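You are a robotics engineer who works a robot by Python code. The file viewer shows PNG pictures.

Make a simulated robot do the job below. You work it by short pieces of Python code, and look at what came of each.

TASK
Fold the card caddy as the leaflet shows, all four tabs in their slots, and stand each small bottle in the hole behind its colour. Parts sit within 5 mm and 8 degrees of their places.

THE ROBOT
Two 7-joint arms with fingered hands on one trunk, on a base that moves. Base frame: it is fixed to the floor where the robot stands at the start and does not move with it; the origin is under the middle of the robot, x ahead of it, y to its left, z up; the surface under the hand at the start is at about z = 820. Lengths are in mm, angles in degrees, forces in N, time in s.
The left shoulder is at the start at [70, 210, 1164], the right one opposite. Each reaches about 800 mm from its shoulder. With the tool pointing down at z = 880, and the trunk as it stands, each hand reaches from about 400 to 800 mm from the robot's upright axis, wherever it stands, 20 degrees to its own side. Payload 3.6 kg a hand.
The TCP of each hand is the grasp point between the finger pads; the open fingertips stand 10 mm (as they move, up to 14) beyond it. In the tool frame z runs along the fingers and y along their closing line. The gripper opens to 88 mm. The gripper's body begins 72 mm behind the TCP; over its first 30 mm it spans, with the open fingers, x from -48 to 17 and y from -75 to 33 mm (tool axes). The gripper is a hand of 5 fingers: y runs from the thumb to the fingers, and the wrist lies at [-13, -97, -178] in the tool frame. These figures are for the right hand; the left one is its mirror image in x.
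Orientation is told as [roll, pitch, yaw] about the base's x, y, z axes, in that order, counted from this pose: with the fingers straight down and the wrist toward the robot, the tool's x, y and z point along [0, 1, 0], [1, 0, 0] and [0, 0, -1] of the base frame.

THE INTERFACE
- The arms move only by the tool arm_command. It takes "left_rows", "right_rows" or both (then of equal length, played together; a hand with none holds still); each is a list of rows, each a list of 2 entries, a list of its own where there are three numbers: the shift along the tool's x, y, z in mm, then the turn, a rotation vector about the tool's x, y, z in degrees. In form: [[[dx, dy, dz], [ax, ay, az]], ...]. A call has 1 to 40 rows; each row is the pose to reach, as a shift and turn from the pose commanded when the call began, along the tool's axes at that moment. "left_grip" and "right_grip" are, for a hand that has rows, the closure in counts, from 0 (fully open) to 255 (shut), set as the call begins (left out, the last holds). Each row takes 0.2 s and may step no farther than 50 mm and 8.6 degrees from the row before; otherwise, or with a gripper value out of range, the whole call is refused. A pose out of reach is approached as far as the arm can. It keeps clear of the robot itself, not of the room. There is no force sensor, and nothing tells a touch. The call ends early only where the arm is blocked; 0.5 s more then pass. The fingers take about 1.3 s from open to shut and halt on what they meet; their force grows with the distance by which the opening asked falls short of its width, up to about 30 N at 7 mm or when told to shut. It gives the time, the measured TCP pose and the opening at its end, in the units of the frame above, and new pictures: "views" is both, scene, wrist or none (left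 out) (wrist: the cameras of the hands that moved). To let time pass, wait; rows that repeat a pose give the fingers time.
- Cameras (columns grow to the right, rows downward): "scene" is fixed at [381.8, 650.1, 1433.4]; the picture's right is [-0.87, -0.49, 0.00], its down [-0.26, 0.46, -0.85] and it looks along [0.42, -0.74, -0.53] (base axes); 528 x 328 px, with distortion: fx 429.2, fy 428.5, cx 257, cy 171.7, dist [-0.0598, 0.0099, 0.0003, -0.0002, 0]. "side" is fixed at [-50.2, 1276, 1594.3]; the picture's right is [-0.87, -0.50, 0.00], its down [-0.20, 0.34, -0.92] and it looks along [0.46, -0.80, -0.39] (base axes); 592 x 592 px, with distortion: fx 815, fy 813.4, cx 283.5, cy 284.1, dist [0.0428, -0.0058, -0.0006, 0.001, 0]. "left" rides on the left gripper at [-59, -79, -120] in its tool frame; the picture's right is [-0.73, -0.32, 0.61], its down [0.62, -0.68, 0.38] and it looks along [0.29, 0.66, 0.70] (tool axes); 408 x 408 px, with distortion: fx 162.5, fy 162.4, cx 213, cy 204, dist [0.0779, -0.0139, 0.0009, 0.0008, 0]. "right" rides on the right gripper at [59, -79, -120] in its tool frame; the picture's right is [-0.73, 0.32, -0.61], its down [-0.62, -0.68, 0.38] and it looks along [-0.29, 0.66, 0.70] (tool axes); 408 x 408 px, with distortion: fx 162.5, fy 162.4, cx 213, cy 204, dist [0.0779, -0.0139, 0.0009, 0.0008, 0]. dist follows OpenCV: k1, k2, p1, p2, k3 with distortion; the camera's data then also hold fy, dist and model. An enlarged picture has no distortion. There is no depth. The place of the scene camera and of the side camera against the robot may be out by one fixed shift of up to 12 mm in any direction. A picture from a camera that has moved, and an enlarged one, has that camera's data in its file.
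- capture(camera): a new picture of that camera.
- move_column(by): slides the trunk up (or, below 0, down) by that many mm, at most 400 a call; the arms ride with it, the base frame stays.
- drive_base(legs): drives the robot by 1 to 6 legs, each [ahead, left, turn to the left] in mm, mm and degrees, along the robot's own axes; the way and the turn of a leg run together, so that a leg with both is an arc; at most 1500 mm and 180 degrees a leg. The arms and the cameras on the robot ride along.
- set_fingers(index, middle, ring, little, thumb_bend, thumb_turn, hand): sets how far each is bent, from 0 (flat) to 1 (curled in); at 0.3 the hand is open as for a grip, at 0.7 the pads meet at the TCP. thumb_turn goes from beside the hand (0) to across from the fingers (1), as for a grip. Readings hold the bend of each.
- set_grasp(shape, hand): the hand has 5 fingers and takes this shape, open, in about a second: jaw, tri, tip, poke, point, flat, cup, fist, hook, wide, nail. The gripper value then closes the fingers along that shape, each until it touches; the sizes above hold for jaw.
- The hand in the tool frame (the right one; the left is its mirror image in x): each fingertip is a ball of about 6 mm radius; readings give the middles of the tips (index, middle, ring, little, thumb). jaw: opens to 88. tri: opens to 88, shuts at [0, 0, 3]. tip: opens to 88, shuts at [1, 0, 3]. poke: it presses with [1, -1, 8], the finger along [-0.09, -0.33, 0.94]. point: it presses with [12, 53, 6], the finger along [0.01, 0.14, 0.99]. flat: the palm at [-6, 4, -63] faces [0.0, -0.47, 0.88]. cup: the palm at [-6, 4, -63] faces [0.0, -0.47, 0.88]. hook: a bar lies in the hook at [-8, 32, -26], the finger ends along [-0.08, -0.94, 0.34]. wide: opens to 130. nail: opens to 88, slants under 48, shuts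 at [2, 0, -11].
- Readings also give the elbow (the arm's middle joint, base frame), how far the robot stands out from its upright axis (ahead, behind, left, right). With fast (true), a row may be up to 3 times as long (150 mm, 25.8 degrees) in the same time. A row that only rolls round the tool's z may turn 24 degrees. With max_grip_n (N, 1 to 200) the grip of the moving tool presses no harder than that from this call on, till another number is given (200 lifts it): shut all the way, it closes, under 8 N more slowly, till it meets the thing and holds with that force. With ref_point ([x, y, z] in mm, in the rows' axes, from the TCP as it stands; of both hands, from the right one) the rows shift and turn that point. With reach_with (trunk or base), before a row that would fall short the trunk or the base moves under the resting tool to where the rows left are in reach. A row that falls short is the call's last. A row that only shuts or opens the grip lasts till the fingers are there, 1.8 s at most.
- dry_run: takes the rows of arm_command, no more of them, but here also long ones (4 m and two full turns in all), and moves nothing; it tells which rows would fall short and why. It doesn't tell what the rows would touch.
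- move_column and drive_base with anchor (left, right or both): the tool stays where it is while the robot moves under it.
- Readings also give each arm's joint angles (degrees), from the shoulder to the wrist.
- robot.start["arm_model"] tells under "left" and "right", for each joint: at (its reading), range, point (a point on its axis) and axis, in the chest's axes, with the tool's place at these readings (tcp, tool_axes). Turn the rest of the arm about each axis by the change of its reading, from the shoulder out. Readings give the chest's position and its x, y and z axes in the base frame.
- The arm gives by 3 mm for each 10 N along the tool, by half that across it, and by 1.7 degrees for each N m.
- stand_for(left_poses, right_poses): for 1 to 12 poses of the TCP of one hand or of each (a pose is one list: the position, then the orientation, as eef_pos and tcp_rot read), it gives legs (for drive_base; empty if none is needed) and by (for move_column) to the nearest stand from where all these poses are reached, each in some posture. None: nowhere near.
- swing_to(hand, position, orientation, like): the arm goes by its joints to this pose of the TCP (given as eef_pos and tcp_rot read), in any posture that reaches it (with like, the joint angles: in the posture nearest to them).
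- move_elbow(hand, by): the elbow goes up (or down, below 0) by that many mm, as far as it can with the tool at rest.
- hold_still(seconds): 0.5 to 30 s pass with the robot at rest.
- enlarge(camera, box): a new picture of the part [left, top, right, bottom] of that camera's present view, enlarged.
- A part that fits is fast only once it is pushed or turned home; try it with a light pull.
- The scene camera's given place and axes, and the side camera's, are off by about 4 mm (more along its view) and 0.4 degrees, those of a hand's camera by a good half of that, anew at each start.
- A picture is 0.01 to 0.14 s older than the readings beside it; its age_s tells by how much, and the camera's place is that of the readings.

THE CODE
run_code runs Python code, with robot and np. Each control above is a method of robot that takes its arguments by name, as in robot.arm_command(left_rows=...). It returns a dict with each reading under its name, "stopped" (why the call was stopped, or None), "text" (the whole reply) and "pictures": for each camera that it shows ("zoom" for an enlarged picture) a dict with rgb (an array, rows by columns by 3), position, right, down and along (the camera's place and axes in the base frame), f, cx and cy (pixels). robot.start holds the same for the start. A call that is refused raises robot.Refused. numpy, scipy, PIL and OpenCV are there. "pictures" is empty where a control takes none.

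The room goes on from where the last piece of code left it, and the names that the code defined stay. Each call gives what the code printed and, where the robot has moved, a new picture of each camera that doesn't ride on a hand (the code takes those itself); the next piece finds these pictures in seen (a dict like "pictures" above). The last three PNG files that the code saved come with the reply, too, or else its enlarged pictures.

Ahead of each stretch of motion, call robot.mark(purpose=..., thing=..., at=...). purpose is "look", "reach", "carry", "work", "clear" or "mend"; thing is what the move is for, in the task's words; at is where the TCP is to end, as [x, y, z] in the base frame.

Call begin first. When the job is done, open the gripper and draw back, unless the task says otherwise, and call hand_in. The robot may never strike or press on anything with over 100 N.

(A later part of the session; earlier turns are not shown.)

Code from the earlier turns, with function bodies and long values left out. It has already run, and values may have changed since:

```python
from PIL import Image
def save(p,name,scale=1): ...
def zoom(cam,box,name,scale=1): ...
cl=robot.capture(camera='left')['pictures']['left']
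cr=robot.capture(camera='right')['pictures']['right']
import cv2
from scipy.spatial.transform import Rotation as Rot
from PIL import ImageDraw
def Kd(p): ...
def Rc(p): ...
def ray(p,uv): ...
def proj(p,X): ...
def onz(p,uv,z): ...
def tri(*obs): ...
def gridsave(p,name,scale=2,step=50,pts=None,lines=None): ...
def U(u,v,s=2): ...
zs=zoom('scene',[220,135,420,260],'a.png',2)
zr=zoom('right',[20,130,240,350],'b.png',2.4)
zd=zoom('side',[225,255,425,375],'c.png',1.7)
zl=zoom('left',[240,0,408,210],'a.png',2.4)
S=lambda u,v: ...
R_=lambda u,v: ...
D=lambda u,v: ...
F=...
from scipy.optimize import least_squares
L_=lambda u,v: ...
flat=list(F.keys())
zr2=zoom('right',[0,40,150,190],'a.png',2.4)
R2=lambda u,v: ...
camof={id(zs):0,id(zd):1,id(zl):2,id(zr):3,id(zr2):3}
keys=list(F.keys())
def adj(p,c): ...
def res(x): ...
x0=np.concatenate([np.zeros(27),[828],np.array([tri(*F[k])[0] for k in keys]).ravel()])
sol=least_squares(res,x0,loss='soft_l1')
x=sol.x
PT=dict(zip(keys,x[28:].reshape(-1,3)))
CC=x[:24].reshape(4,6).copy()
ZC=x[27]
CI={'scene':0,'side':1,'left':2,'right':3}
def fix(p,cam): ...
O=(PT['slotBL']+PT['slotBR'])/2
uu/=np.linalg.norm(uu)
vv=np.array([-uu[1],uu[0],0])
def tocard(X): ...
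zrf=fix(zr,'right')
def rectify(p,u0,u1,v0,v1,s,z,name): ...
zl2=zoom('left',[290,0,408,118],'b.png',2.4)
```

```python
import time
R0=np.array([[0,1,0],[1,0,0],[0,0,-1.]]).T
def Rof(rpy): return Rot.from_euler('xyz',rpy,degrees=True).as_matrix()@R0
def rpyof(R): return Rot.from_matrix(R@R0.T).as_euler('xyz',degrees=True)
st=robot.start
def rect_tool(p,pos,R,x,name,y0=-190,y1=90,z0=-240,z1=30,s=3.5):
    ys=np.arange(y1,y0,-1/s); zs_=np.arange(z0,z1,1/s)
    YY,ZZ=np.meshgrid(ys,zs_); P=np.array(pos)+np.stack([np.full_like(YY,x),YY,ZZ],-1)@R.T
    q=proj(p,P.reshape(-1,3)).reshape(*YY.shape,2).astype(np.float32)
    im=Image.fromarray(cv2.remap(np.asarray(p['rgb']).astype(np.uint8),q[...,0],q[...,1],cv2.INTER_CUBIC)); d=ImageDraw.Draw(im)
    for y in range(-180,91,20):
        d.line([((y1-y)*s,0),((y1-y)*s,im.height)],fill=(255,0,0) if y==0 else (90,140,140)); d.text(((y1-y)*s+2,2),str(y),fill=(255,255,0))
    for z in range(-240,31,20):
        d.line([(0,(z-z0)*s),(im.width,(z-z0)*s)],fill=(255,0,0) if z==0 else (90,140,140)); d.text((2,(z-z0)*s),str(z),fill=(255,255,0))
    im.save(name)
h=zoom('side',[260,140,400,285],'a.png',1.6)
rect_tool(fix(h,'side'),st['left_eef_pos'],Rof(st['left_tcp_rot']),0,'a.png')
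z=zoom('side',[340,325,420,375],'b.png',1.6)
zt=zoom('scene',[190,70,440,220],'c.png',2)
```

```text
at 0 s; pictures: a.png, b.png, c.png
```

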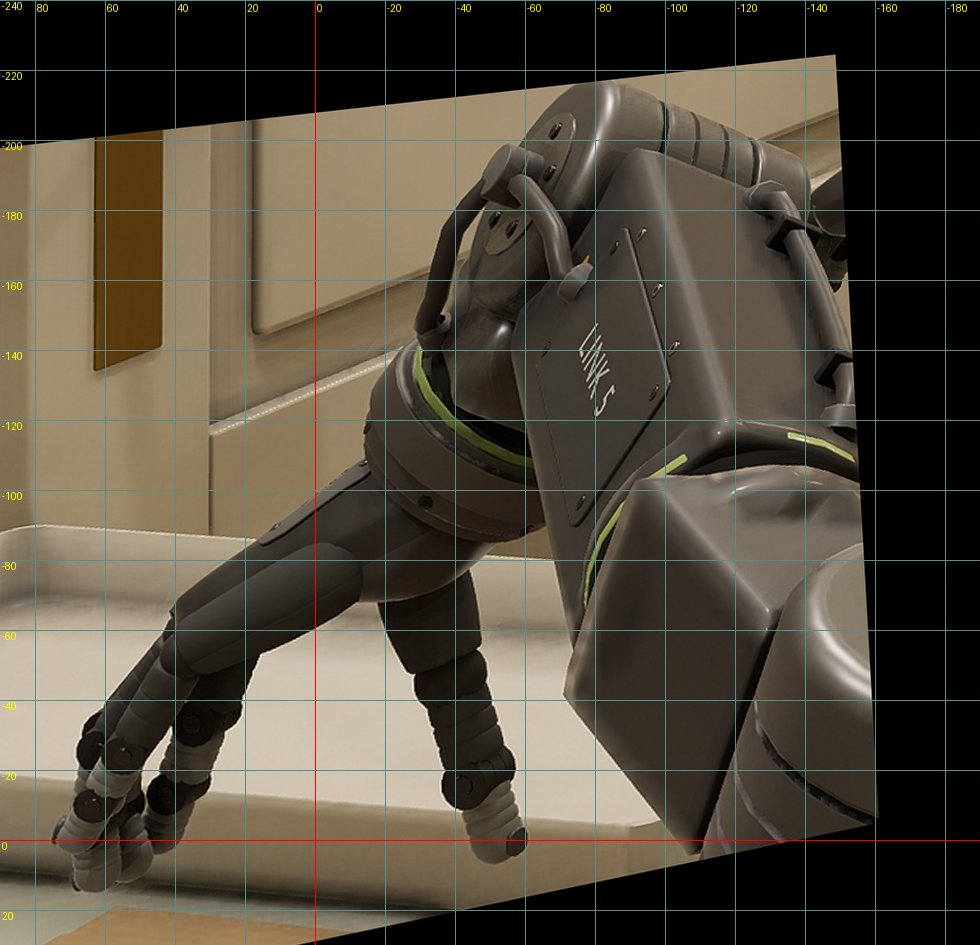

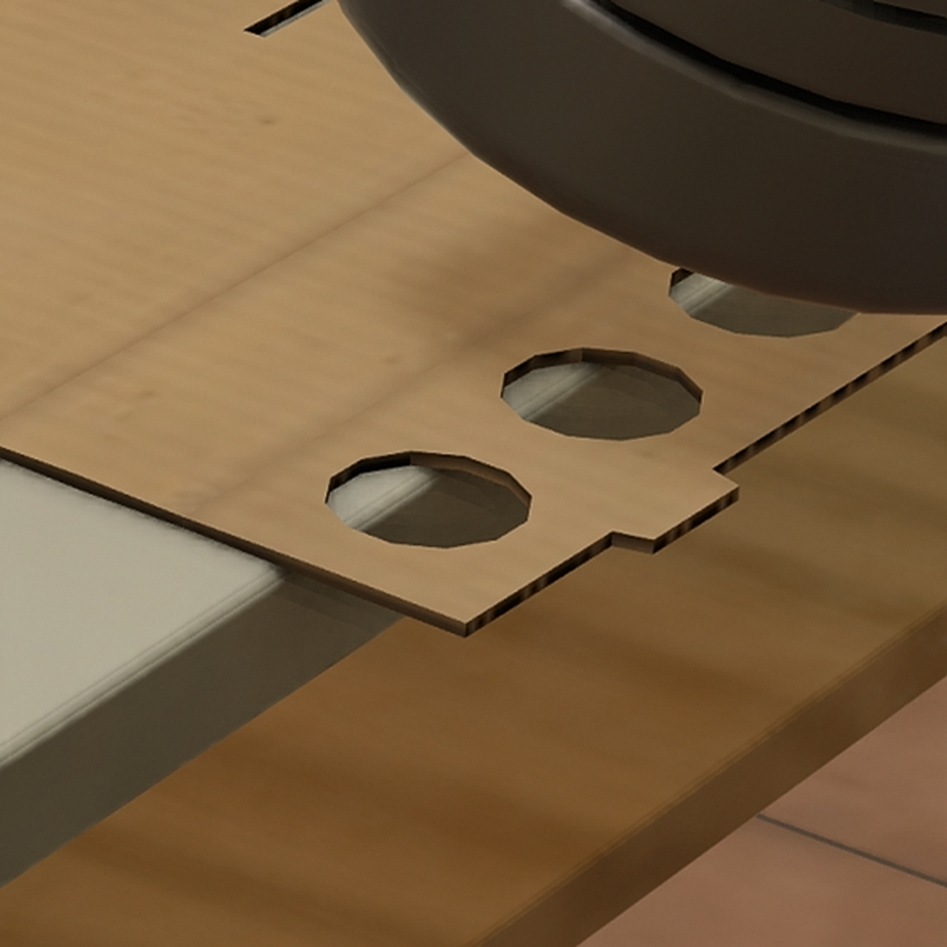

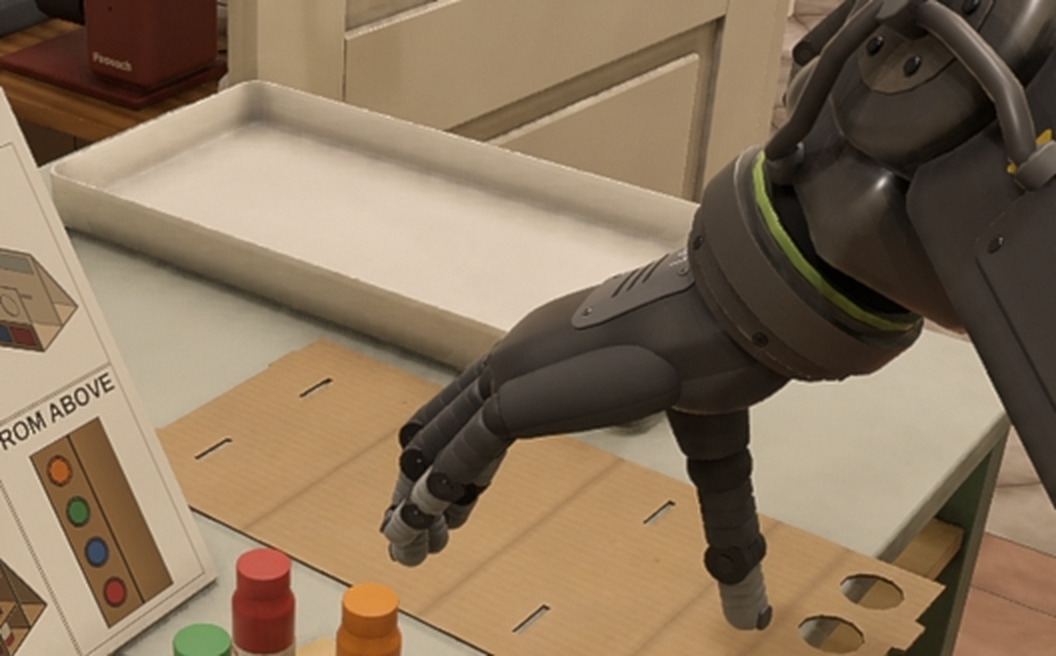

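```python
a=zoom('side',[322,255,352,285],'a.png',1)
b=zoom('side',[262,245,292,275],'b.png',1)
c=zoom('right',[160,255,220,315],'c.png',1.45)
d=zoom('right',[200,170,260,230],'d.png',1.45)
ims=[Image.open(n).resize((592,592)) for n in ['a.png','b.png','c.png','d.png']]
M=Image.new('RGB',(1184,1184))
for i,im in enumerate(ims): M.paste(im,((i%2)*592,(i//2)*592))
M.save('a.png')
sc0=fix(st['pictures']['scene'],'scene'); sd0=fix(st['pictures']['side'],'side'); clf=fix(cl,'left'); crf=fix(cr,'right')
# leaflet corners
print('leaf top right',tocard(tri((sc0,(190,87)),(sd0,(191,195)),(crf,U(460,128)))[0]),tri((sc0,(190,87)),(sd0,(191,195)),(crf,U(460,128)))[1])
print('leaf top left',tocard(tri((sc0,(5,158)),(sd0,(22,247)),(clf,U(279,261)))[0]))
print('leaf bottom left',tocard(onz(sc0,(88,311),825)))
ztf=fix(zt,'scene'); zdf=fix(zd,'side')
print('tray rim',tri((ztf,U(252,80)),(sd0,(262,207))))
print('tray bottom',tocard(onz(zdf,U(690,392,1.7),824.5)),tocard(onz(zdf,U(0,190,1.7),824.5)))
for zz in (850,860,870): print(zz,tocard(onz(zdf,U(690,311,1.7),zz)),tocard(onz(zdf,U(0,113,1.7),zz)))
save(st['pictures']['side'],'b.png',1.6)
```

```text
leaf top right [305.29 158.7  260.06] [0.2, 0.3, 0.3]
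leaf top left [293.33 575.56 260.85]
leaf bottom left [150.48 569.92  -2.28]
tray rim (array([1157.87, -676.96,  866.15]), [0.2, 0.2])
tray bottom [  67.8  -149.34   -2.78] [ 499.77 -125.98   -2.78]
850 [  90.57 -178.93   22.72] [ 533.87 -161.11   22.72]
860 [  76.54 -159.19   32.72] [ 513.88 -141.6    32.72]
870 [  62.51 -139.44   42.72] [ 493.9  -122.1    42.72]
at 0 s; pictures: d.png, a.png, b.png
```

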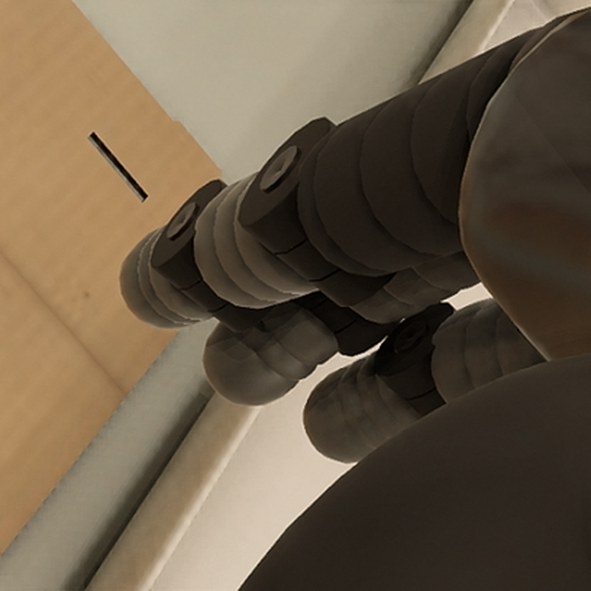

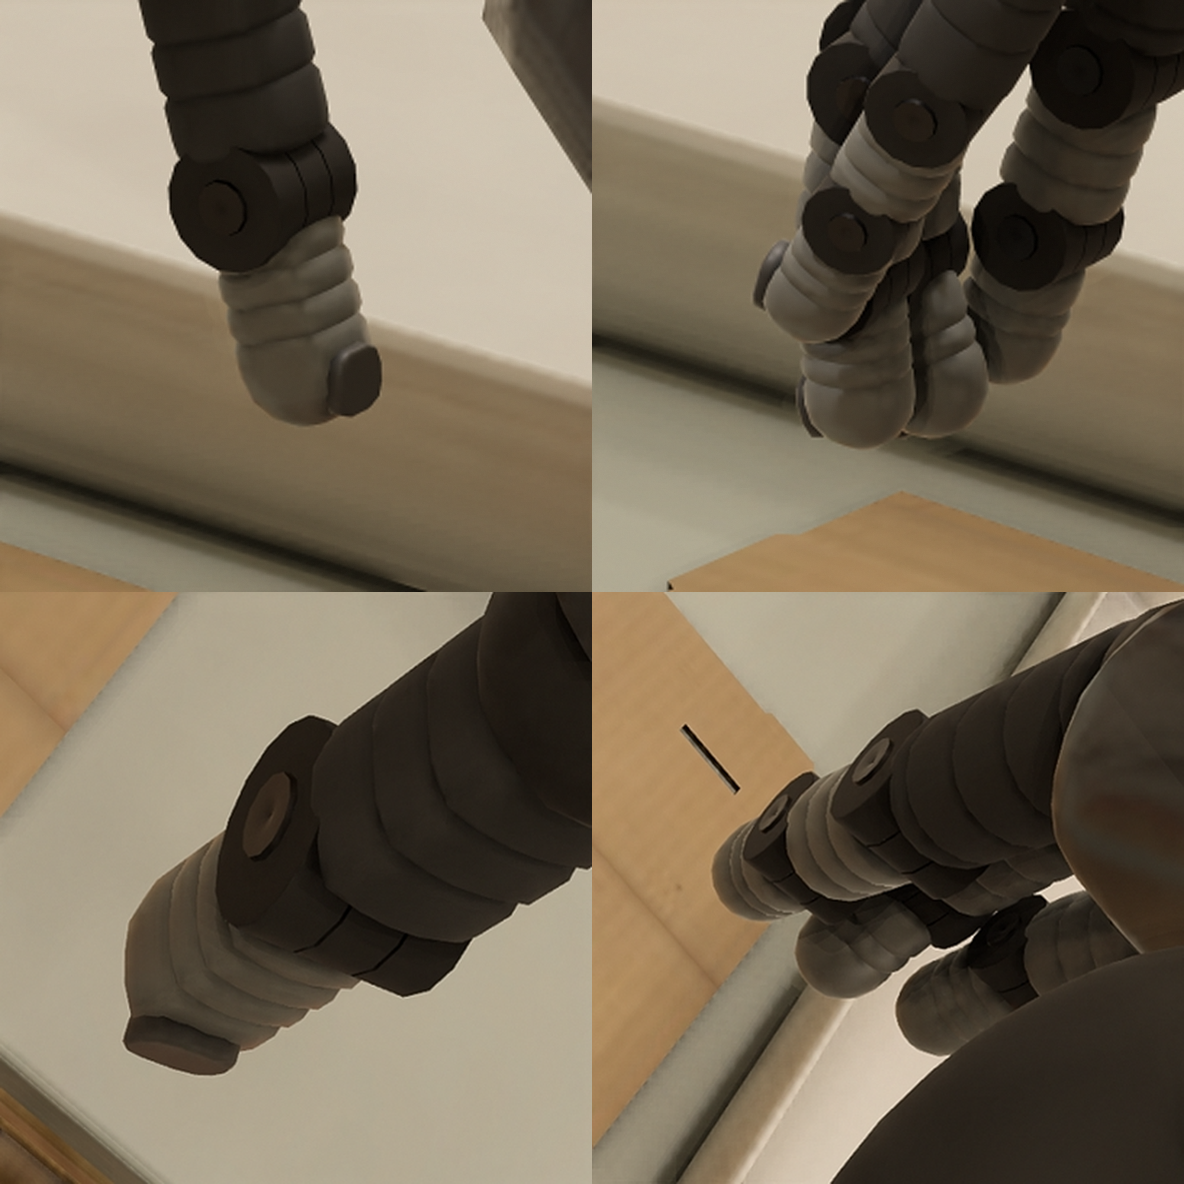

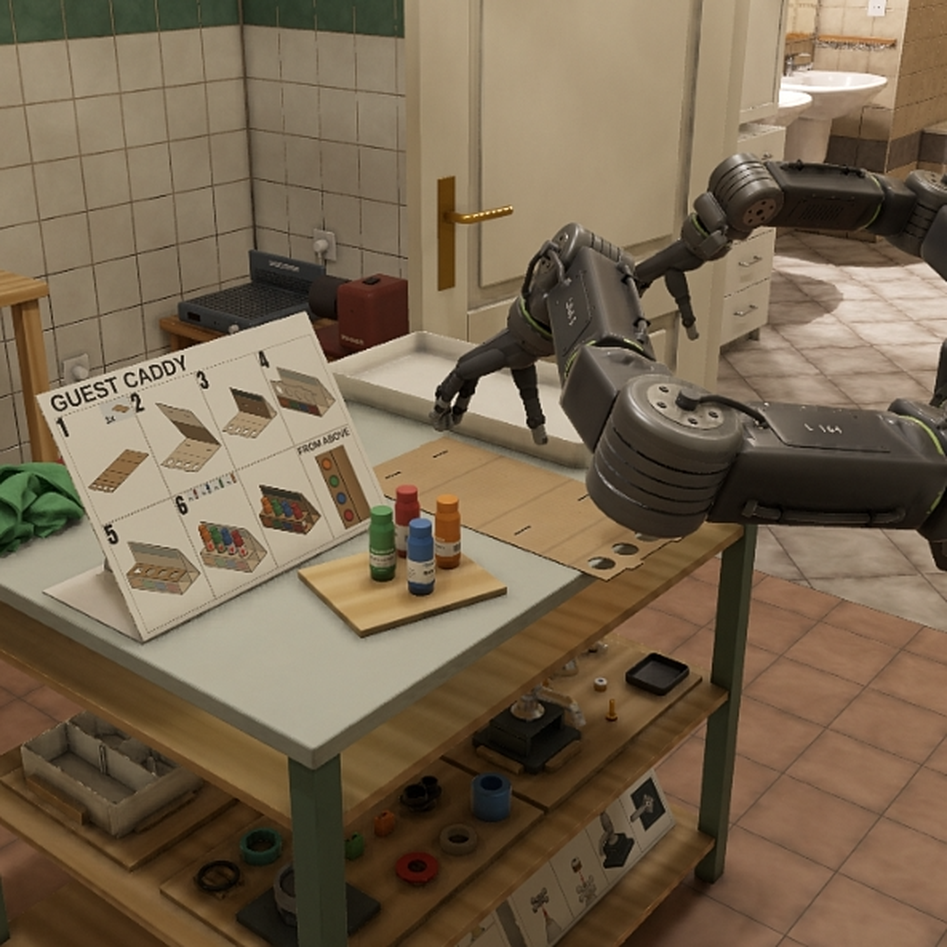

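```python
AM=st['arm_model']
def fk(hand,q,pts=False):
    m=AM[hand]; R=np.eye(3); t=np.zeros(3); P=[];A=[]
    for i in range(7):
        a=np.array(m['axis'][i]); a/=np.linalg.norm(a); p=np.array(m['point'][i])
        P.append(R@p+t); A.append(R@a)
        Ri=Rot.from_rotvec(a*np.radians(q[i]-m['at'][i])).as_matrix()
        t=R@(p-Ri@p)+t; R=R@Ri
    tcp=R@np.array(m['tcp'])+t; Rt=R@np.array(m['tool_axes']).T
    return (tcp,Rt,np.array(P),np.array(A)) if pts else (tcp,Rt)
def ik(hand,pos,R,q0,it=60,wm=0.15):
    rg=np.array(AM[hand]['range']); q=np.array(q0,float); mid=rg.mean(1); half=(rg[:,1]-rg[:,0])/2
    for k in range(it):
        t,Rt,P,A=fk(hand,q,True)
        e=np.concatenate([(pos-t)/200,Rot.from_matrix(R@Rt.T).as_rotvec()])
        J=np.vstack([np.cross(A,t-P).T/200,A.T])
        Jp=J.T@np.linalg.inv(J@J.T+1e-3*np.eye(6)); N=np.eye(7)-Jp@J
        g=-((q-mid)/half)**5
        dq=Jp@e+(N@g*wm if k<it-8 else 0); n=np.abs(dq).max()
        if n>0.3: dq*=0.3/n
        q=q+np.degrees(dq)
    t,Rt=fk(hand,q); err=np.linalg.norm(pos-t)
    return q,err,np.min(np.minimum(q-rg[:,0],rg[:,1]-q))
RC=np.array([uu,vv,[0,0,1.]]).T   # card axes in base
def W(u,v,z): return O+RC@np.array([u,v,z],float)
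def Rcard(pitch=0,yaw=0,lean=0):
    # pitch>0: fingers point away from the robot; yaw to the left; lean>0: wrist to the left
    return RC@Rot.from_euler('z',yaw,degrees=True).as_matrix()@Rot.from_euler('y',-pitch,degrees=True).as_matrix()@Rot.from_euler('x',-lean,degrees=True).as_matrix()@R0
def inchest(pos,R,stand):
    x,y,h,z=stand; Rz=Rot.from_euler('z',h,degrees=True).as_matrix()
    return Rz.T@(pos-np.array([x,y,z])),Rz.T@R
def edge(t3,t4,Lw=117):
    a=np.array([48.5+129.5*np.cos(np.radians(t3)),129.5*np.sin(np.radians(t3))]); f=np.radians(t3+t4)
    return a+Lw*np.array([np.cos(f),np.sin(f)])
def test(stand,poses,hand,verbose=False):
    q=AM[hand]['at']; out=[]
    for p,R in poses:
        q,e,m=ik(hand,*inchest(p,R,stand),q,it=40); out.append(m if e<2 else -e)
        if verbose: print(q.round(0),round(e,1),round(m))
    return np.array(out).round(0)
RP=[(W(278,45,8),Rcard(0))]
for t3,t4,pit in [(45,30,-15),(60,60,25),(60,90,50),(50,125,65)]:
    e=edge(t3,t4,102); RP.append((W(e[0],-10,e[1]),Rcard(pit)))
RP+=[(W(110,0,90),Rcard(-10)),(W(10,0,85),Rcard(10))]
Rl=Rcard(0,-45); LP=[(W(-38,85,0)-Rl@np.array([-12,53,6]),Rl)]
for dx in (150,200,240):
  for h in (0,-11,15):
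    for z in (1164,1080):
        s=(dx,-20,h,z); print(s,test(s,RP,'right'),test(s,LP,'left'))
for zz in (100,200,300): print(onz(crf,U(7,775),zz))
```

```text
(150, -20, 0, 1164) [-33.   9.   1.  -1.  24.   5.   0.] [33.]
(150, -20, 0, 1080) [-14.   4.   4. -18.  13.   7.   4.] [28.]
(150, -20, -11, 1164) [-88.   9.   6.   2.  27.   7.   5.] [25.]
(150, -20, -11, 1080) [-60.   2.   9. -13.  18.   8.   9.] [19.]
(150, -20, 15, 1164) [ 32.   5.  -6. -12.  16.   2.  -6.] [35.]
(150, -20, 15, 1080) [ 23.   1.  -8. -22.   3.  -0.  -7.] [30.]
(200, -20, 0, 1164) [30.  9. -4.  1. 17.  3. -5.] [25.]
(200, -20, 0, 1080) [ 22.   5.   0. -26.   4.   6.   1.] [18.]
(200, -20, -11, 1164) [-24.  11.   2.   4.  23.   6.   1.] [16.]
(200, -20, -11, 1080) [  9.   6.   7. -22.  12.   9.   7.] [9.]
(200, -20, 15, 1164) [ 26.   3. -13.  -8.   9.  -1. -12.] [32.]
(200, -20, 15, 1080) [ 19.  -1. -14. -30.  -5.  -4. -13.] [29.]
(240, -20, 0, 1164) [25.  9. -8. -5. 12.  1. -9.] [17.]
(240, -20, 0, 1080) [ 19.   5.  -2. -22. -40. -38.  -4.] [11.]
(240, -20, -11, 1164) [27. 11. -1.  2. 17.  5. -2.] [9.]
(240, -20, -11, 1080) [ 22.   7.   5. -21. -34. -30.   5.] [2.]
(240, -20, 15, 1164) [ 22.  -0. -19. -14.   5.  -3. -18.] [28.]
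(240, -20, 15, 1080) [ 16.  -4. -18. -24. -10.  -7. -17.] [23.]
[ 179.55 -192.68  100.  ]
[ 202.78 -188.32  200.  ]
[ 226.   -183.96  300.  ]
at 0 s; pictures: none, as the robot has not moved
```

```python
np.set_printoptions(precision=1)
test((205,-20,-3,1164),RP,'right',True); test((205,-20,-3,1164),LP,'left',True)
for s in [(215,-20,0,1200),(215,-60,-5,1200),(200,-60,-5,1164),(200,-100,-10,1164),(200,-100,-10,1220),(220,-100,-10,1220),(200,30,0,1164),(220,30,0,1200),(200,-150,-10,1200)]:
    print(s,test(s,RP,'right'),test(s,LP,'left'))
pz=lambda p,R:[*map(float,np.round(p,1)),*map(float,np.round(rpyof(R),1))]
try:
    r=robot.stand_for(left_poses=[pz(*LP[0])],right_poses=[pz(*a) for a in RP]); print(r['text'])
except Exception as e: print(e)
```

```text
[ 74.  11. -88.  40.  52. -50.  50.] 0.0 31
[ 107.   34. -108.   82.   87.  -71.   57.] 0.0 10
[ 114.   46. -119.  136.   31.  -84.  109.] 0.0 -3
[  9.  33. -42. 142. -42. -76.  57.] 0.0 2
[ -8.  25. -35. 126. -78. -50.  82.] 0.0 18
[ 82.  41. -90. 102.  58. -77.  72.] 0.0 4
[  95.   44. -117.  135.   29.  -84.  111.] 0.0 -3
[ 67.  38. -97. 123.  38. -54.  44.] 0.0 21
(215, -20, 0, 1200) [32. 10. -8.  3. 21.  2. -9.] [26.]
(215, -60, -5, 1200) [ 22.  11.  -4.   9.  26. -14. -13.] [19.]
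(200, -60, -5, 1164) [17. 10. -1. -1. 22. -5. -2.] [18.]
(200, -100, -10, 1164) [-35.  10.   3. -20. -34.  20.   3.] [12.]
(200, -100, -10, 1220) [-58.  13.  -2.  -3.  25. -15.  -1.] [19.]
(220, -100, -10, 1220) [-33.  13.  -2. -25. -38.  20.  -2.] [16.]
(200, 30, 0, 1164) [32.  9. -0. -3. 15.  6. -1.] [27.]
(220, 30, 0, 1200) [34. 10. -2.  1. 19.  5. -3.] [27.]
(200, -150, -10, 1200) [-62.  11.   1. -21. -35.  17.   2.] [16.]
legs: [[300.0, 225.0, 0.0]]
by: 0.0
at 0 s; pictures: scene, side
```

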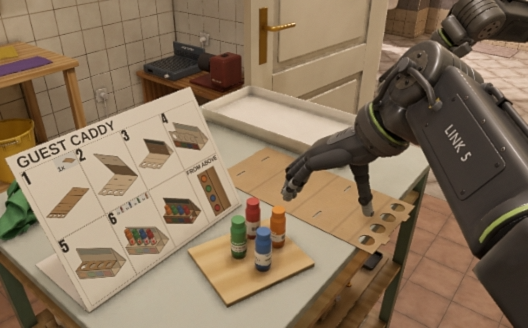

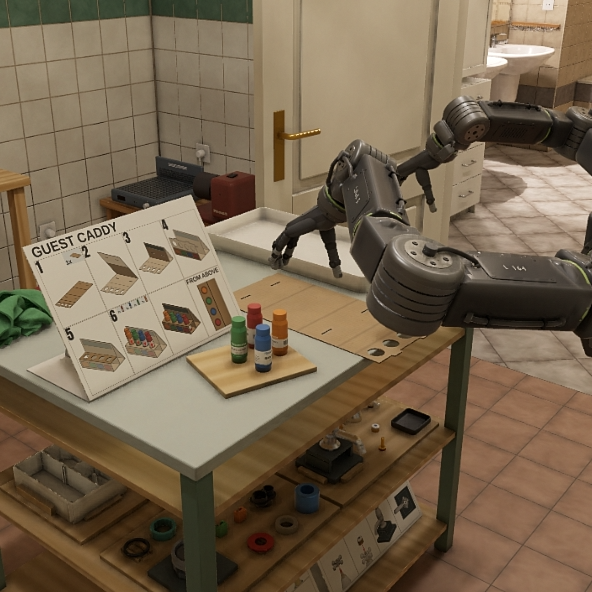

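```python
def RPs(lean):
    RP=[(W(278,40,8),Rcard(0))]
    for t3,t4,pit in [(45,30,-15),(55,60,20),(55,90,45),(50,125,65)]:
        e=edge(t3,t4,102); RP.append((W(e[0],-10,e[1]),Rcard(pit,0,lean)))
    RP+=[(W(110,0,90),Rcard(-10,0,lean)),(W(10,0,85),Rcard(10,0,lean))]
    return RP
for s in [(190,0,0,1164),(170,30,8,1164),(190,60,5,1164),(190,60,5,1200),(210,100,0,1164),(100,0,0,1164),(80,0,0,1200)]:
    for lean in (0,-20,-35):
        print(s,lean,test(s,RPs(lean),'right'),test(s,LP,'left'))
```

```text
(190, 0, 0, 1164) 0 [32.  9.  2. -8. 17.  6. -3.] [29.]
(190, 0, 0, 1164) -20 [32. 15. 13.  3. 18. 18.  8.] [29.]
(190, 0, 0, 1164) -35 [32. 22. 15.  8. 23. 36. 10.] [29.]
(170, 30, 8, 1164) 0 [34.  7.  4. -6. 15.  5.  0.] [31.]
(170, 30, 8, 1164) -20 [34. 14. 13.  3. 10. 22.  7.] [31.]
(170, 30, 8, 1164) -35 [34. 22. 16.  9. 15. 41. 11.] [31.]
(190, 60, 5, 1164) 0 [34.  7.  7. -1. 11.  6.  4.] [28.]
(190, 60, 5, 1164) -20 [34. 14. 12.  3. 10. 23.  7.] [28.]
(190, 60, 5, 1164) -35 [34. 21. 17. 10. 10. 41. 11.] [28.]
(190, 60, 5, 1200) 0 [38.  9.  8. -0. 16.  8.  6.] [30.]
(190, 60, 5, 1200) -20 [38. 17. 13.  7. 12. 27. 10.] [30.]
(190, 60, 5, 1200) -35 [38. 25. 18. 14.  8. 43. 15.] [30.]
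(210, 100, 0, 1164) 0 [35.  8. 11.  0.  7.  8.  5.] [25.]
(210, 100, 0, 1164) -20 [35. 14. 15.  5. 14. 26.  9.] [25.]
(210, 100, 0, 1164) -35 [35. 20. 20. 10.  3. 44. 15.] [25.]
(100, 0, 0, 1164) 0 [-83.   8.  11.   0.  20.   8.   6.] [36.]
(100, 0, 0, 1164) -20 [-83.  15.  29.  21.  32.  23.  24.] [36.]
(100, 0, 0, 1164) -35 [-83.  21.  36.  26.  21.  39.  29.] [36.]
(80, 0, 0, 1200) 0 [-122.    9.   13.    6.   23.   10.    8.] [40.]
(80, 0, 0, 1200) -20 [-122.   17.   32.   29.   36.   27.   29.] [40.]
(80, 0, 0, 1200) -35 [-122.   22.   42.   34.   31.   40.   37.] [40.]
at 0 s; pictures: none, as the robot has not moved
```

```python
from scipy.spatial.transform import Slerp
from scipy.interpolate import PchipInterpolator
LAST={'r':st}; CMD={}
def meas(h,r=None):
    r=r or LAST['r']; return np.array(r[h+'_eef_pos'],float),Rof(r[h+'_tcp_rot'])
def sync(hs=('left','right')):
    for h in hs: CMD[h]=meas(h)
def tips(h,r=None):
    r=r or LAST['r']; p,R=meas(h,r); return p+np.array(r[h+'_fingertips'])@R.T
def tc(P): return (np.array(P)-O)@RC
def show(r,hs=('left','right')):
    LAST['r']=r
    print('t',r['time'],'stopped',r['stopped'])
    for h in hs:
        p,R=meas(h,r); s=f"{h} tcp(card) {tc(p)} open {r[h+'_opening']} q {np.round(r[h+'_joint angles'])}"
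        if h in CMD: s+=f" err {(p-CMD[h][0])@RC} {np.degrees(Rot.from_matrix(R@CMD[h][1].T).as_rotvec())@RC}"
        print(s); print('   tips tool',r[h+'_fingertips'],'bend',r[h+'_bend'])
def path(start,way,v=35,w=7,ease=True,n=None):
    P=[start]+list(way)
    seg=[max(np.linalg.norm(P[i+1][0]-P[i][0])/v,np.degrees(Rot.from_matrix(P[i+1][1]@P[i][1].T).magnitude())/w,1e-3) for i in range(len(P)-1)]
    T=np.concatenate([[0],np.cumsum(seg)])
    if n is None: n=max(1,int(np.ceil(T[-1]*(1.25 if ease and T[-1]>2 else 1))))
    s=np.arange(1,n+1)/n
    if ease and n>2: s=0.6*s+0.4*(3*s**2-2*s**3)
    ts=np.clip(s*T[-1],0,T[-1])
    pos=PchipInterpolator(T,np.array([p for p,_ in P]))(ts); Rs=Slerp(T,Rot.from_matrix([R for _,R in P]))(ts).as_matrix()
    return list(zip(pos,Rs))
def rows(h,poses):
    p0,R0_=CMD[h]
    return [[[round(float(a),2) for a in R0_.T@(p-p0)],[round(float(a),3) for a in np.degrees(Rot.from_matrix(R0_.T@R).as_rotvec())]] for p,R in poses]
def dry(left=None,right=None):
    kw={h+'_rows':rows(h,a) for h,a in (('left',left),('right',right)) if a}
    if len(kw)==2:
        n=max(map(len,kw.values())); kw={k:a+[a[-1]]*(n-len(a)) for k,a in kw.items()}
    r=robot.dry_run(**kw); print(r['text']); return r
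def go(left=None,right=None,quiet=False,**kw):
    A={h:list(a) for h,a in (('left',left),('right',right)) if a}
    n=max(map(len,A.values()))
    for h in A: A[h]+= [A[h][-1]]*(n-len(A[h])); kw[h+'_rows']=rows(h,A[h])
    r=robot.arm_command(**kw); LAST['r']=r
    for h in A: CMD[h]=A[h][-1]
    if not quiet or r['stopped']: show(r,tuple(A))
    if r['stopped']: print(r['text']); sync(tuple(A))
    return r
def mark(purpose,thing,at): robot.mark(purpose=purpose,thing=thing,at=[round(float(a),1) for a in at])
# hand camera corrections kept in the cameras' own axes
HC={'left':np.concatenate([Rc(cl)@CC[2,:3],Rc(cl)@CC[2,3:]]),'right':np.concatenate([Rc(cr)@CC[3,:3],Rc(cr)@CC[3,3:]])}
def fix(p,cam):
    if cam in HC: M=Rc(p); return adj(p,np.concatenate([M.T@HC[cam][:3],M.T@HC[cam][3:]]))
    return adj(p,CC[CI[cam]])
mark('reach','card caddy',W(278,40,40))
r=robot.drive_base(legs=[[185,35,3]]); LAST['r']=r; print(r['robot x, y, heading'],r['stopped'],r['stands out'])
r=robot.set_grasp(shape='point',hand='left'); r=robot.set_grasp(shape='nail',hand='right'); show(r); sync()
print(r['chest position'])
cl1=robot.capture(camera='left')['pictures']['left']; cr1=robot.capture(camera='right')['pictures']['right']
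save(cl1,'a.png',2); save(cr1,'b.png',2)
```

```text
[184.6, 40.9, 3.0] None [590.0, 267.0, 516.0, 513.0]
t 4.6 stopped None
left tcp(card) [-29.7 454.5 279.3] open 0.1 q [108.  57. -88. 114.  74. -81.  58.]
   tips tool [[-10.8, 50.7, 1.7], [7.7, -5.8, -48.8], [21.2, -8.4, -51.6], [30.7, -7.9, -55.5], [-14.3, 25.7, -23.3]] bend [0.29, 1.0, 1.0, 1.0, 0.99, 0.87]
right tcp(card) [ 67.6  55.5 271.7] open 86.0 q [107.  56. -89. 115.  73. -81.  60.]
   tips tool [[0.2, 47.8, 1.4], [-7.1, -3.2, -35.9], [-20.5, -6.7, -42.1], [-31.0, -6.7, -47.0], [-0.6, -50.2, 1.5]] bend [0.31, 0.9, 0.92, 0.92, 0.33, 0.97]
[185.7, 40.1, 1164.3]
at 5 s; pictures: scene, side, a.png, b.png
```

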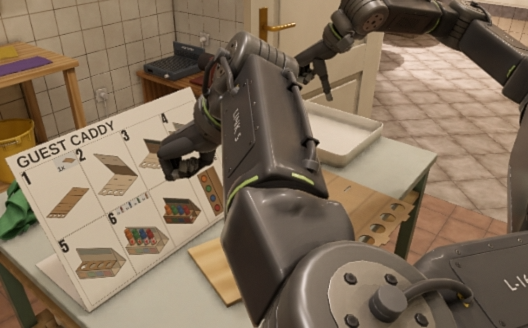

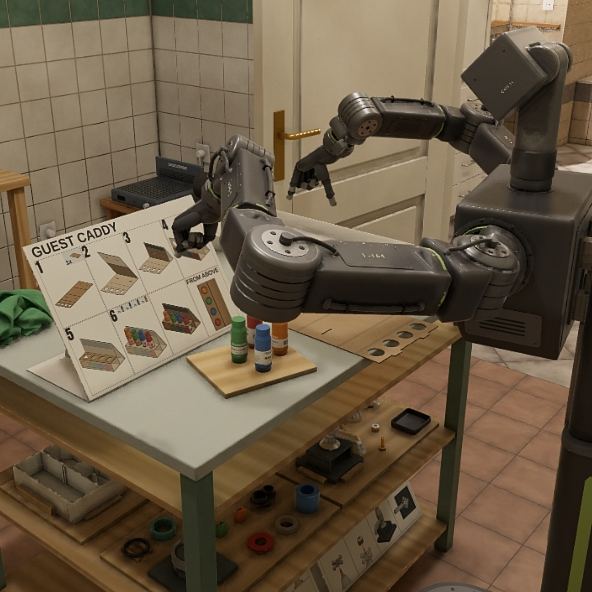

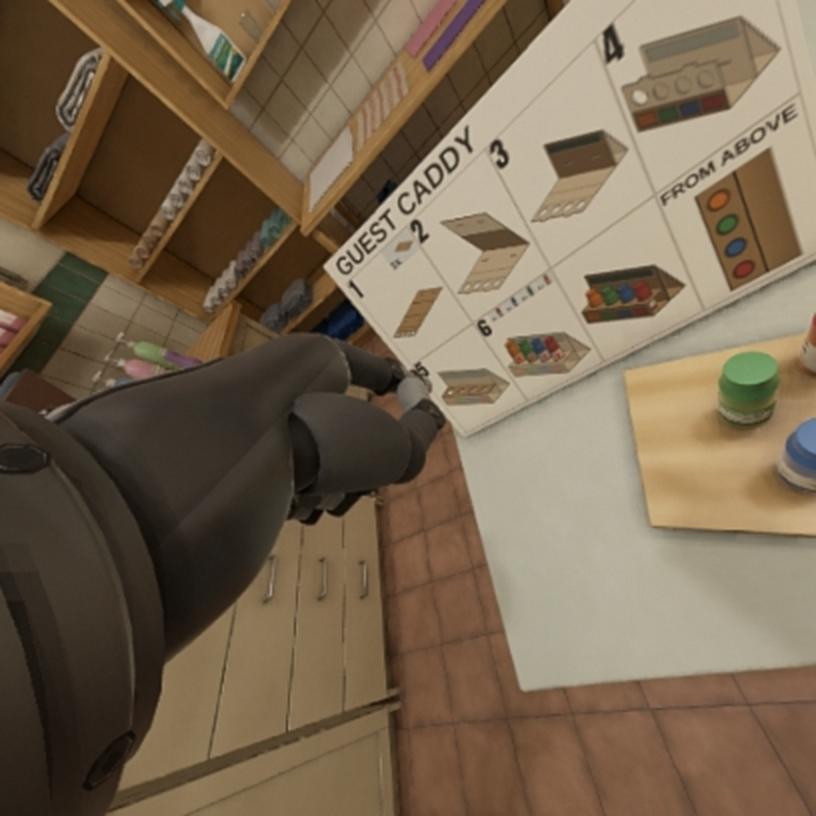

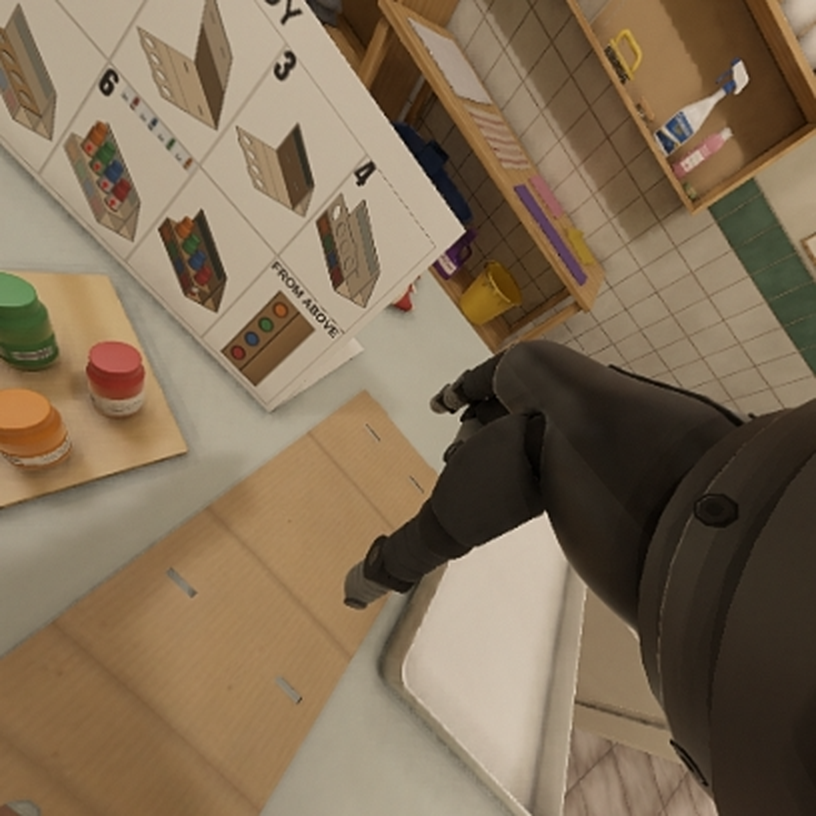

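```python
G=dict(c1=-104.5,c2=-59.5,c3=48.5,c4=178.,hw=108.5,t=2.7,hz=-1.35)
def cardmap(t1,t2,t3,t4,pose=(0,0,0)):
    # returns f(u,v,n): flat coords (n = 0 top face, -t bottom face) -> card frame
    def rot(P,c,a):
        a=np.radians(a); d=P-np.array([c,G['hz']]); return np.array([c,G['hz']])+np.array([d[0]*np.cos(a)-d[1]*np.sin(a),d[0]*np.sin(a)+d[1]*np.cos(a)])
    def f(u,v,n=0,panel=None):
        P=np.array([u,n],float)
        if panel is None: panel='deck' if u<G['c1'] else 'front' if u<G['c2'] else 'base' if u<=G['c3'] else 'back' if u<=G['c4'] else 'wall'
        if panel=='deck': P=rot(P,G['c1'],-t1)
        if panel in('deck','front'): P=rot(P,G['c2'],-t2)
        if panel=='wall': P=rot(P,G['c4'],t4)
        if panel in('wall','back'): P=rot(P,G['c3'],t3)
        a=np.radians(pose[2]); return np.array([pose[0]+P[0]*np.cos(a)-v*np.sin(a),pose[1]+P[0]*np.sin(a)+v*np.cos(a),P[1]])
    return f
def cardlines(t1=0,t2=0,t3=0,t4=0,pose=(0,0,0),n=0):
    f=cardmap(t1,t2,t3,t4,pose); h=G['hw']; L=[]
    def add(pl,pan): L.append([W(*f(u,v,n,pan)) for u,v in pl])
    add([(G['c1'],h),(-162,h),(-162,66),(-169,64.5),(-169,38.5),(-162,37),(-162,-37),(-169,-38.5),(-169,-64.5),(-162,-66),(-162,-h),(G['c1'],-h)],'deck')
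    for a,b,pan in((G['c1'],G['c2'],'front'),(G['c2'],G['c3'],'base'),(G['c3'],G['c4'],'back')): add([(a,h),(a,-h),(b,-h),(b,h),(a,h)],pan)
    add([(G['c4'],h),(295.3,h),(295.3,83.5),(298.3,82.5),(298.3,56),(295.3,55),(295.3,-55),(298.3,-56),(298.3,-82.5),(295.3,-83.5),(295.3,-h),(G['c4'],-h)],'wall')
    for s in(1,-1):
        add([(-2.4,s*53.3),(2.4,s*53.3),(2.4,s*85.3),(-2.4,s*85.3),(-2.4,s*53.3)],'base')
        add([(251,s*35.6),(255.8,s*35.6),(255.8,s*67.4),(251,s*67.4),(251,s*35.6)],'wall')
    for v in(77.3,25.7,-25.7,-77.3): add([(-132.6+17.3*np.cos(a),v+17.3*np.sin(a)) for a in np.linspace(0,2*np.pi,13)],'deck')
    return L
def gridsave(p,name,scale=2,pts=None,lines=None):
    im=Image.fromarray(np.asarray(p['rgb']).astype(np.uint8)); im=im.resize((int(im.width*scale),int(im.height*scale)),Image.LANCZOS)
    d=ImageDraw.Draw(im); f=lambda u:(u+0.5)*scale-0.5
    ok=lambda P:(lambda Y:(Y[:,2]>15)&(np.hypot(Y[:,0],Y[:,1])<1.9*Y[:,2]))((np.array(P)-p['position'])@Rc(p).T)
    if pts is not None:
        for u,v in proj(p,pts): d.ellipse([f(u)-2,f(v)-2,f(u)+2,f(v)+2],outline=(255,0,255))
    for L in lines or []:
        L=np.array(L,float); P=np.concatenate([np.linspace(L[i],L[i+1],12) for i in range(len(L)-1)]); q=proj(p,P); k=ok(P)
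        for i in range(len(P)-1):
            if k[i] and k[i+1]: d.line([tuple(f(q[i])),tuple(f(q[i+1]))],fill=(0,255,255),width=1)
    im.save(name)
def Z(cam,box=None,at=None,half=40):
    if box is None and at is not None:
        p=fix(robot.capture(camera=cam)['pictures'][cam],cam); c=proj(p,at)[0]; H,Wd=p['rgb'].shape[:2]; hx=half*Wd/H
        c=[np.clip(c[0],hx,Wd-hx),np.clip(c[1],half,H-half)]
        box=[int(c[0]-hx),int(c[1]-half),int(c[0]+hx),int(c[1]+half)]
    if box is None: return fix(robot.capture(camera=cam)['pictures'][cam],cam)
    return fix(robot.enlarge(camera=cam,box=box)['pictures']['zoom'],cam)
zr3=Z('right',[50,180,240,370]); gridsave(zr3,'a.png',2.4,pts=tips('right'),lines=cardlines())
Rl=Rcard(5,-45); LT=np.array([-10.8,50.7,1.7])
Lh=(W(-36,85,6+25)-Rl@LT,Rl)
Rr=Rcard(-8,0); Rh=(W(310,35,30)-Rr@np.array([0,27,-3]),Rr)
pl=path(CMD['left'],[(W(-70,250,170),Rcard(3,-25)),Lh]); pr=path(CMD['right'],[(W(220,40,130),Rcard(-4,4)),Rh],n=len(pl))
print(len(pl)); dry(pl,pr);
```

```text
16
every row is in reach
left fingertips at the last pose, as now bent (base frame): [[617.0, -86.0, 858.0], [599.0, -25.0, 903.0], [609.0, -16.0, 907.0], [617.0, -10.0, 911.0], [599.0, -66.0, 881.0]]
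right fingertips at the last pose, as now bent (base frame): [[966.0, -207.0, 850.0], [920.0, -206.0, 895.0], [914.0, -218.0, 902.0], [913.0, -228.0, 907.0], [871.0, -188.0, 865.0]]
at 5 s; pictures: scene, side, a.png
```

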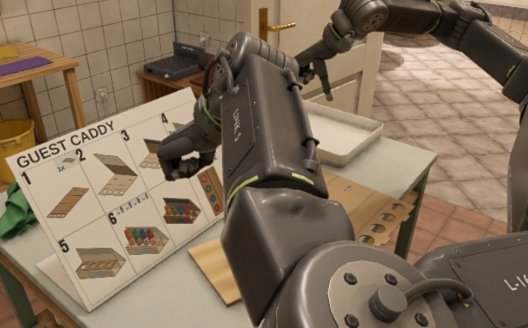

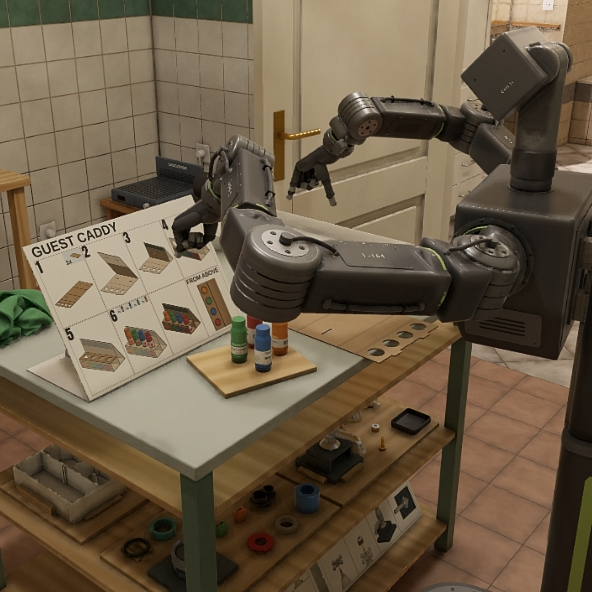

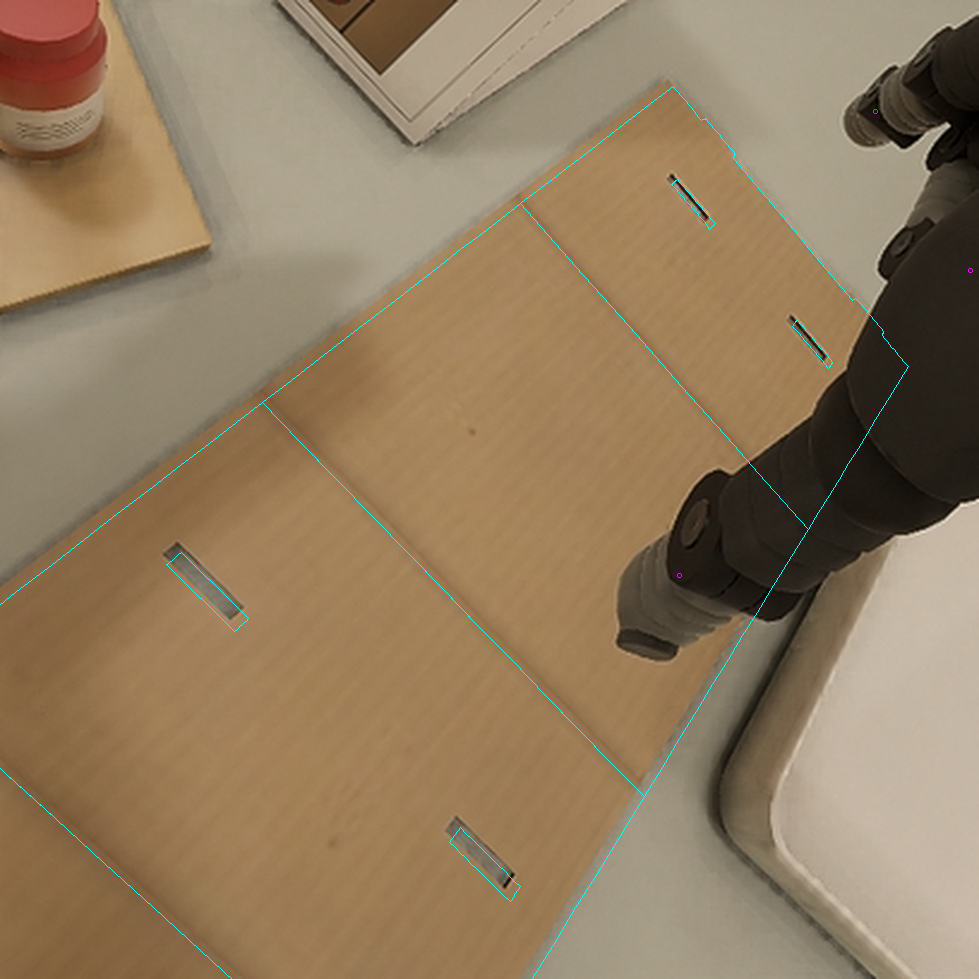

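```python
cam1=dict(left=cl1,right=cr1); r1=LAST['r']
raw_r3=robot.enlarge(camera='right',box=[50,180,240,370])['pictures']['zoom']
mark('reach','card caddy',Rh[0])
r=go(pl,pr,right_grip=140)
print(tc(tips('left')),tc(tips('right')))
def Zraw(cam,box): return robot.enlarge(camera=cam,box=box)['pictures']['zoom']
cl2=robot.capture(camera='left')['pictures']['left']; cr2=robot.capture(camera='right')['pictures']['right']; r2=r
gridsave(fix(cl2,'left'),'a.png',2.4,pts=tips('left'),lines=cardlines()); gridsave(fix(cr2,'right'),'b.png',2.4,pts=tips('right'),lines=cardlines())
```

```text
t 9.3 stopped None
left tcp(card) [-64.7 128.5  27.5] open 0.1 q [  83.   18. -109.  112.   39.  -44.   58.] err [-0.5 -0.  -0.8] [ 0.1  0.2 -0.1]
   tips tool [[-10.8, 50.7, 1.7], [7.7, -5.8, -48.8], [21.2, -8.4, -51.6], [30.7, -7.9, -55.5], [-14.3, 25.7, -23.3]] bend [0.29, 1.0, 1.0, 1.0, 0.99, 0.87]
right tcp(card) [284.3  36.5  32.6] open 40.0 q [ 81.  19. -98.  28.  82. -51.  29.] err [1.4 1.5 1.8] [ 0.2 -0.1  0.1]
   tips tool [[1.5, 26.7, -9.2], [-6.8, -2.7, -39.0], [-20.7, -5.9, -47.6], [-30.2, -6.7, -51.8], [1.9, -26.4, -11.2]] bend [0.59, 0.93, 0.95, 0.96, 0.39, 1.0]
[[-36.5  85.   30.1]
 [-66.1 140.9  75.6]
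 [-58.6 152.5  78.2]
 [-51.7 159.1  82.1]
 [-58.1 101.6  52.9]] [[312.   38.   38.1]
 [287.   29.6  71.6]
 [285.   15.6  80.5]
 [284.8   6.1  84.7]
 [259.6  38.3  47.3]]
at 9 s; pictures: scene, side, a.png, b.png
```

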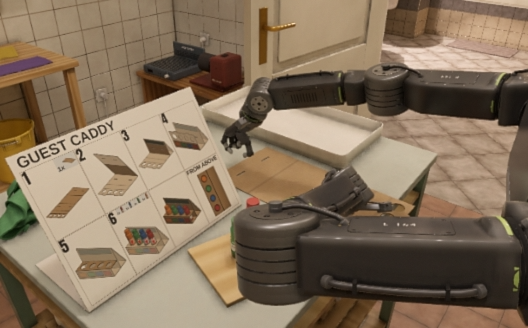

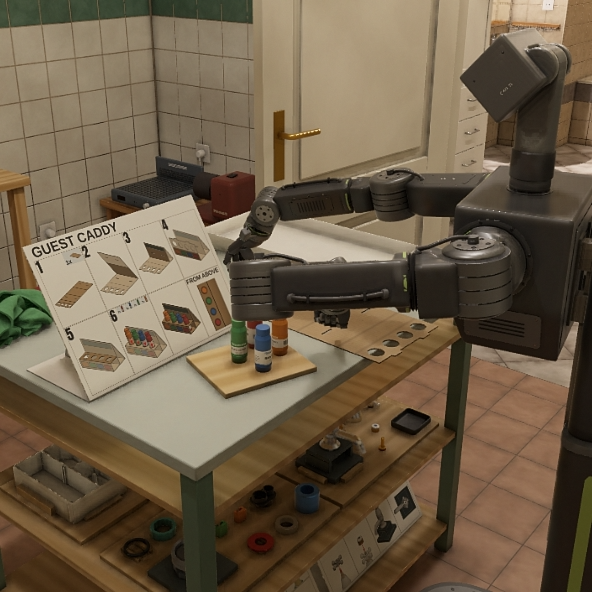

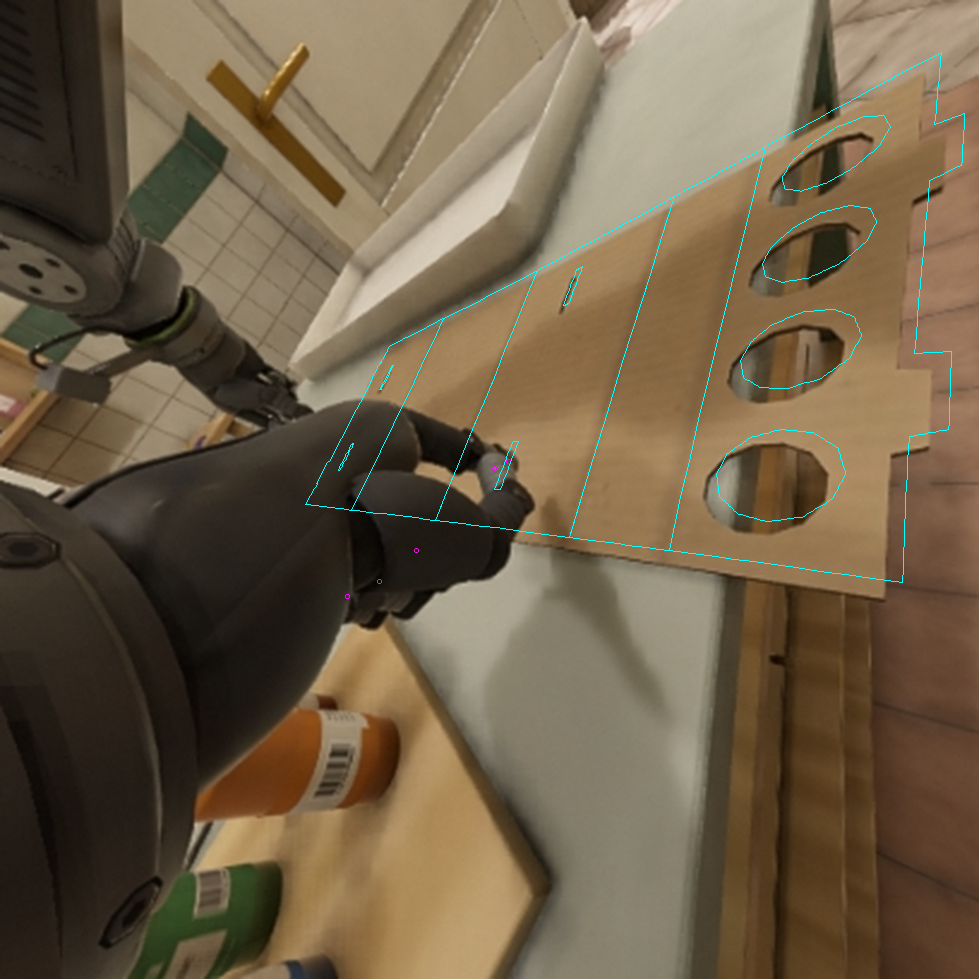

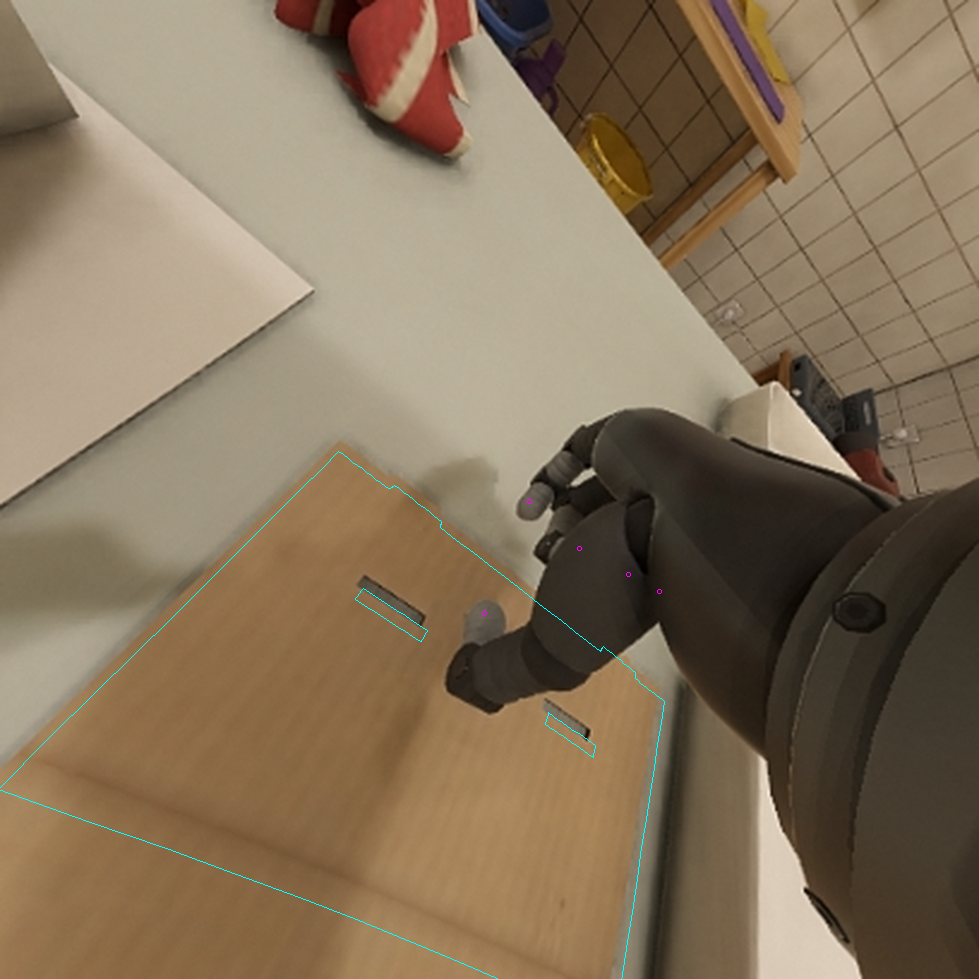

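```python
zR=Zraw('right',[125,170,265,310]); save(zR,'a.png',2.4)
zL=Zraw('left',[220,20,408,260]); save(zL,'b.png',2.4)
zS=Zraw('scene',[205,110,285,180]); save(zS,'c.png',2)
```

```text
at 9 s; pictures: a.png, b.png, c.png
```

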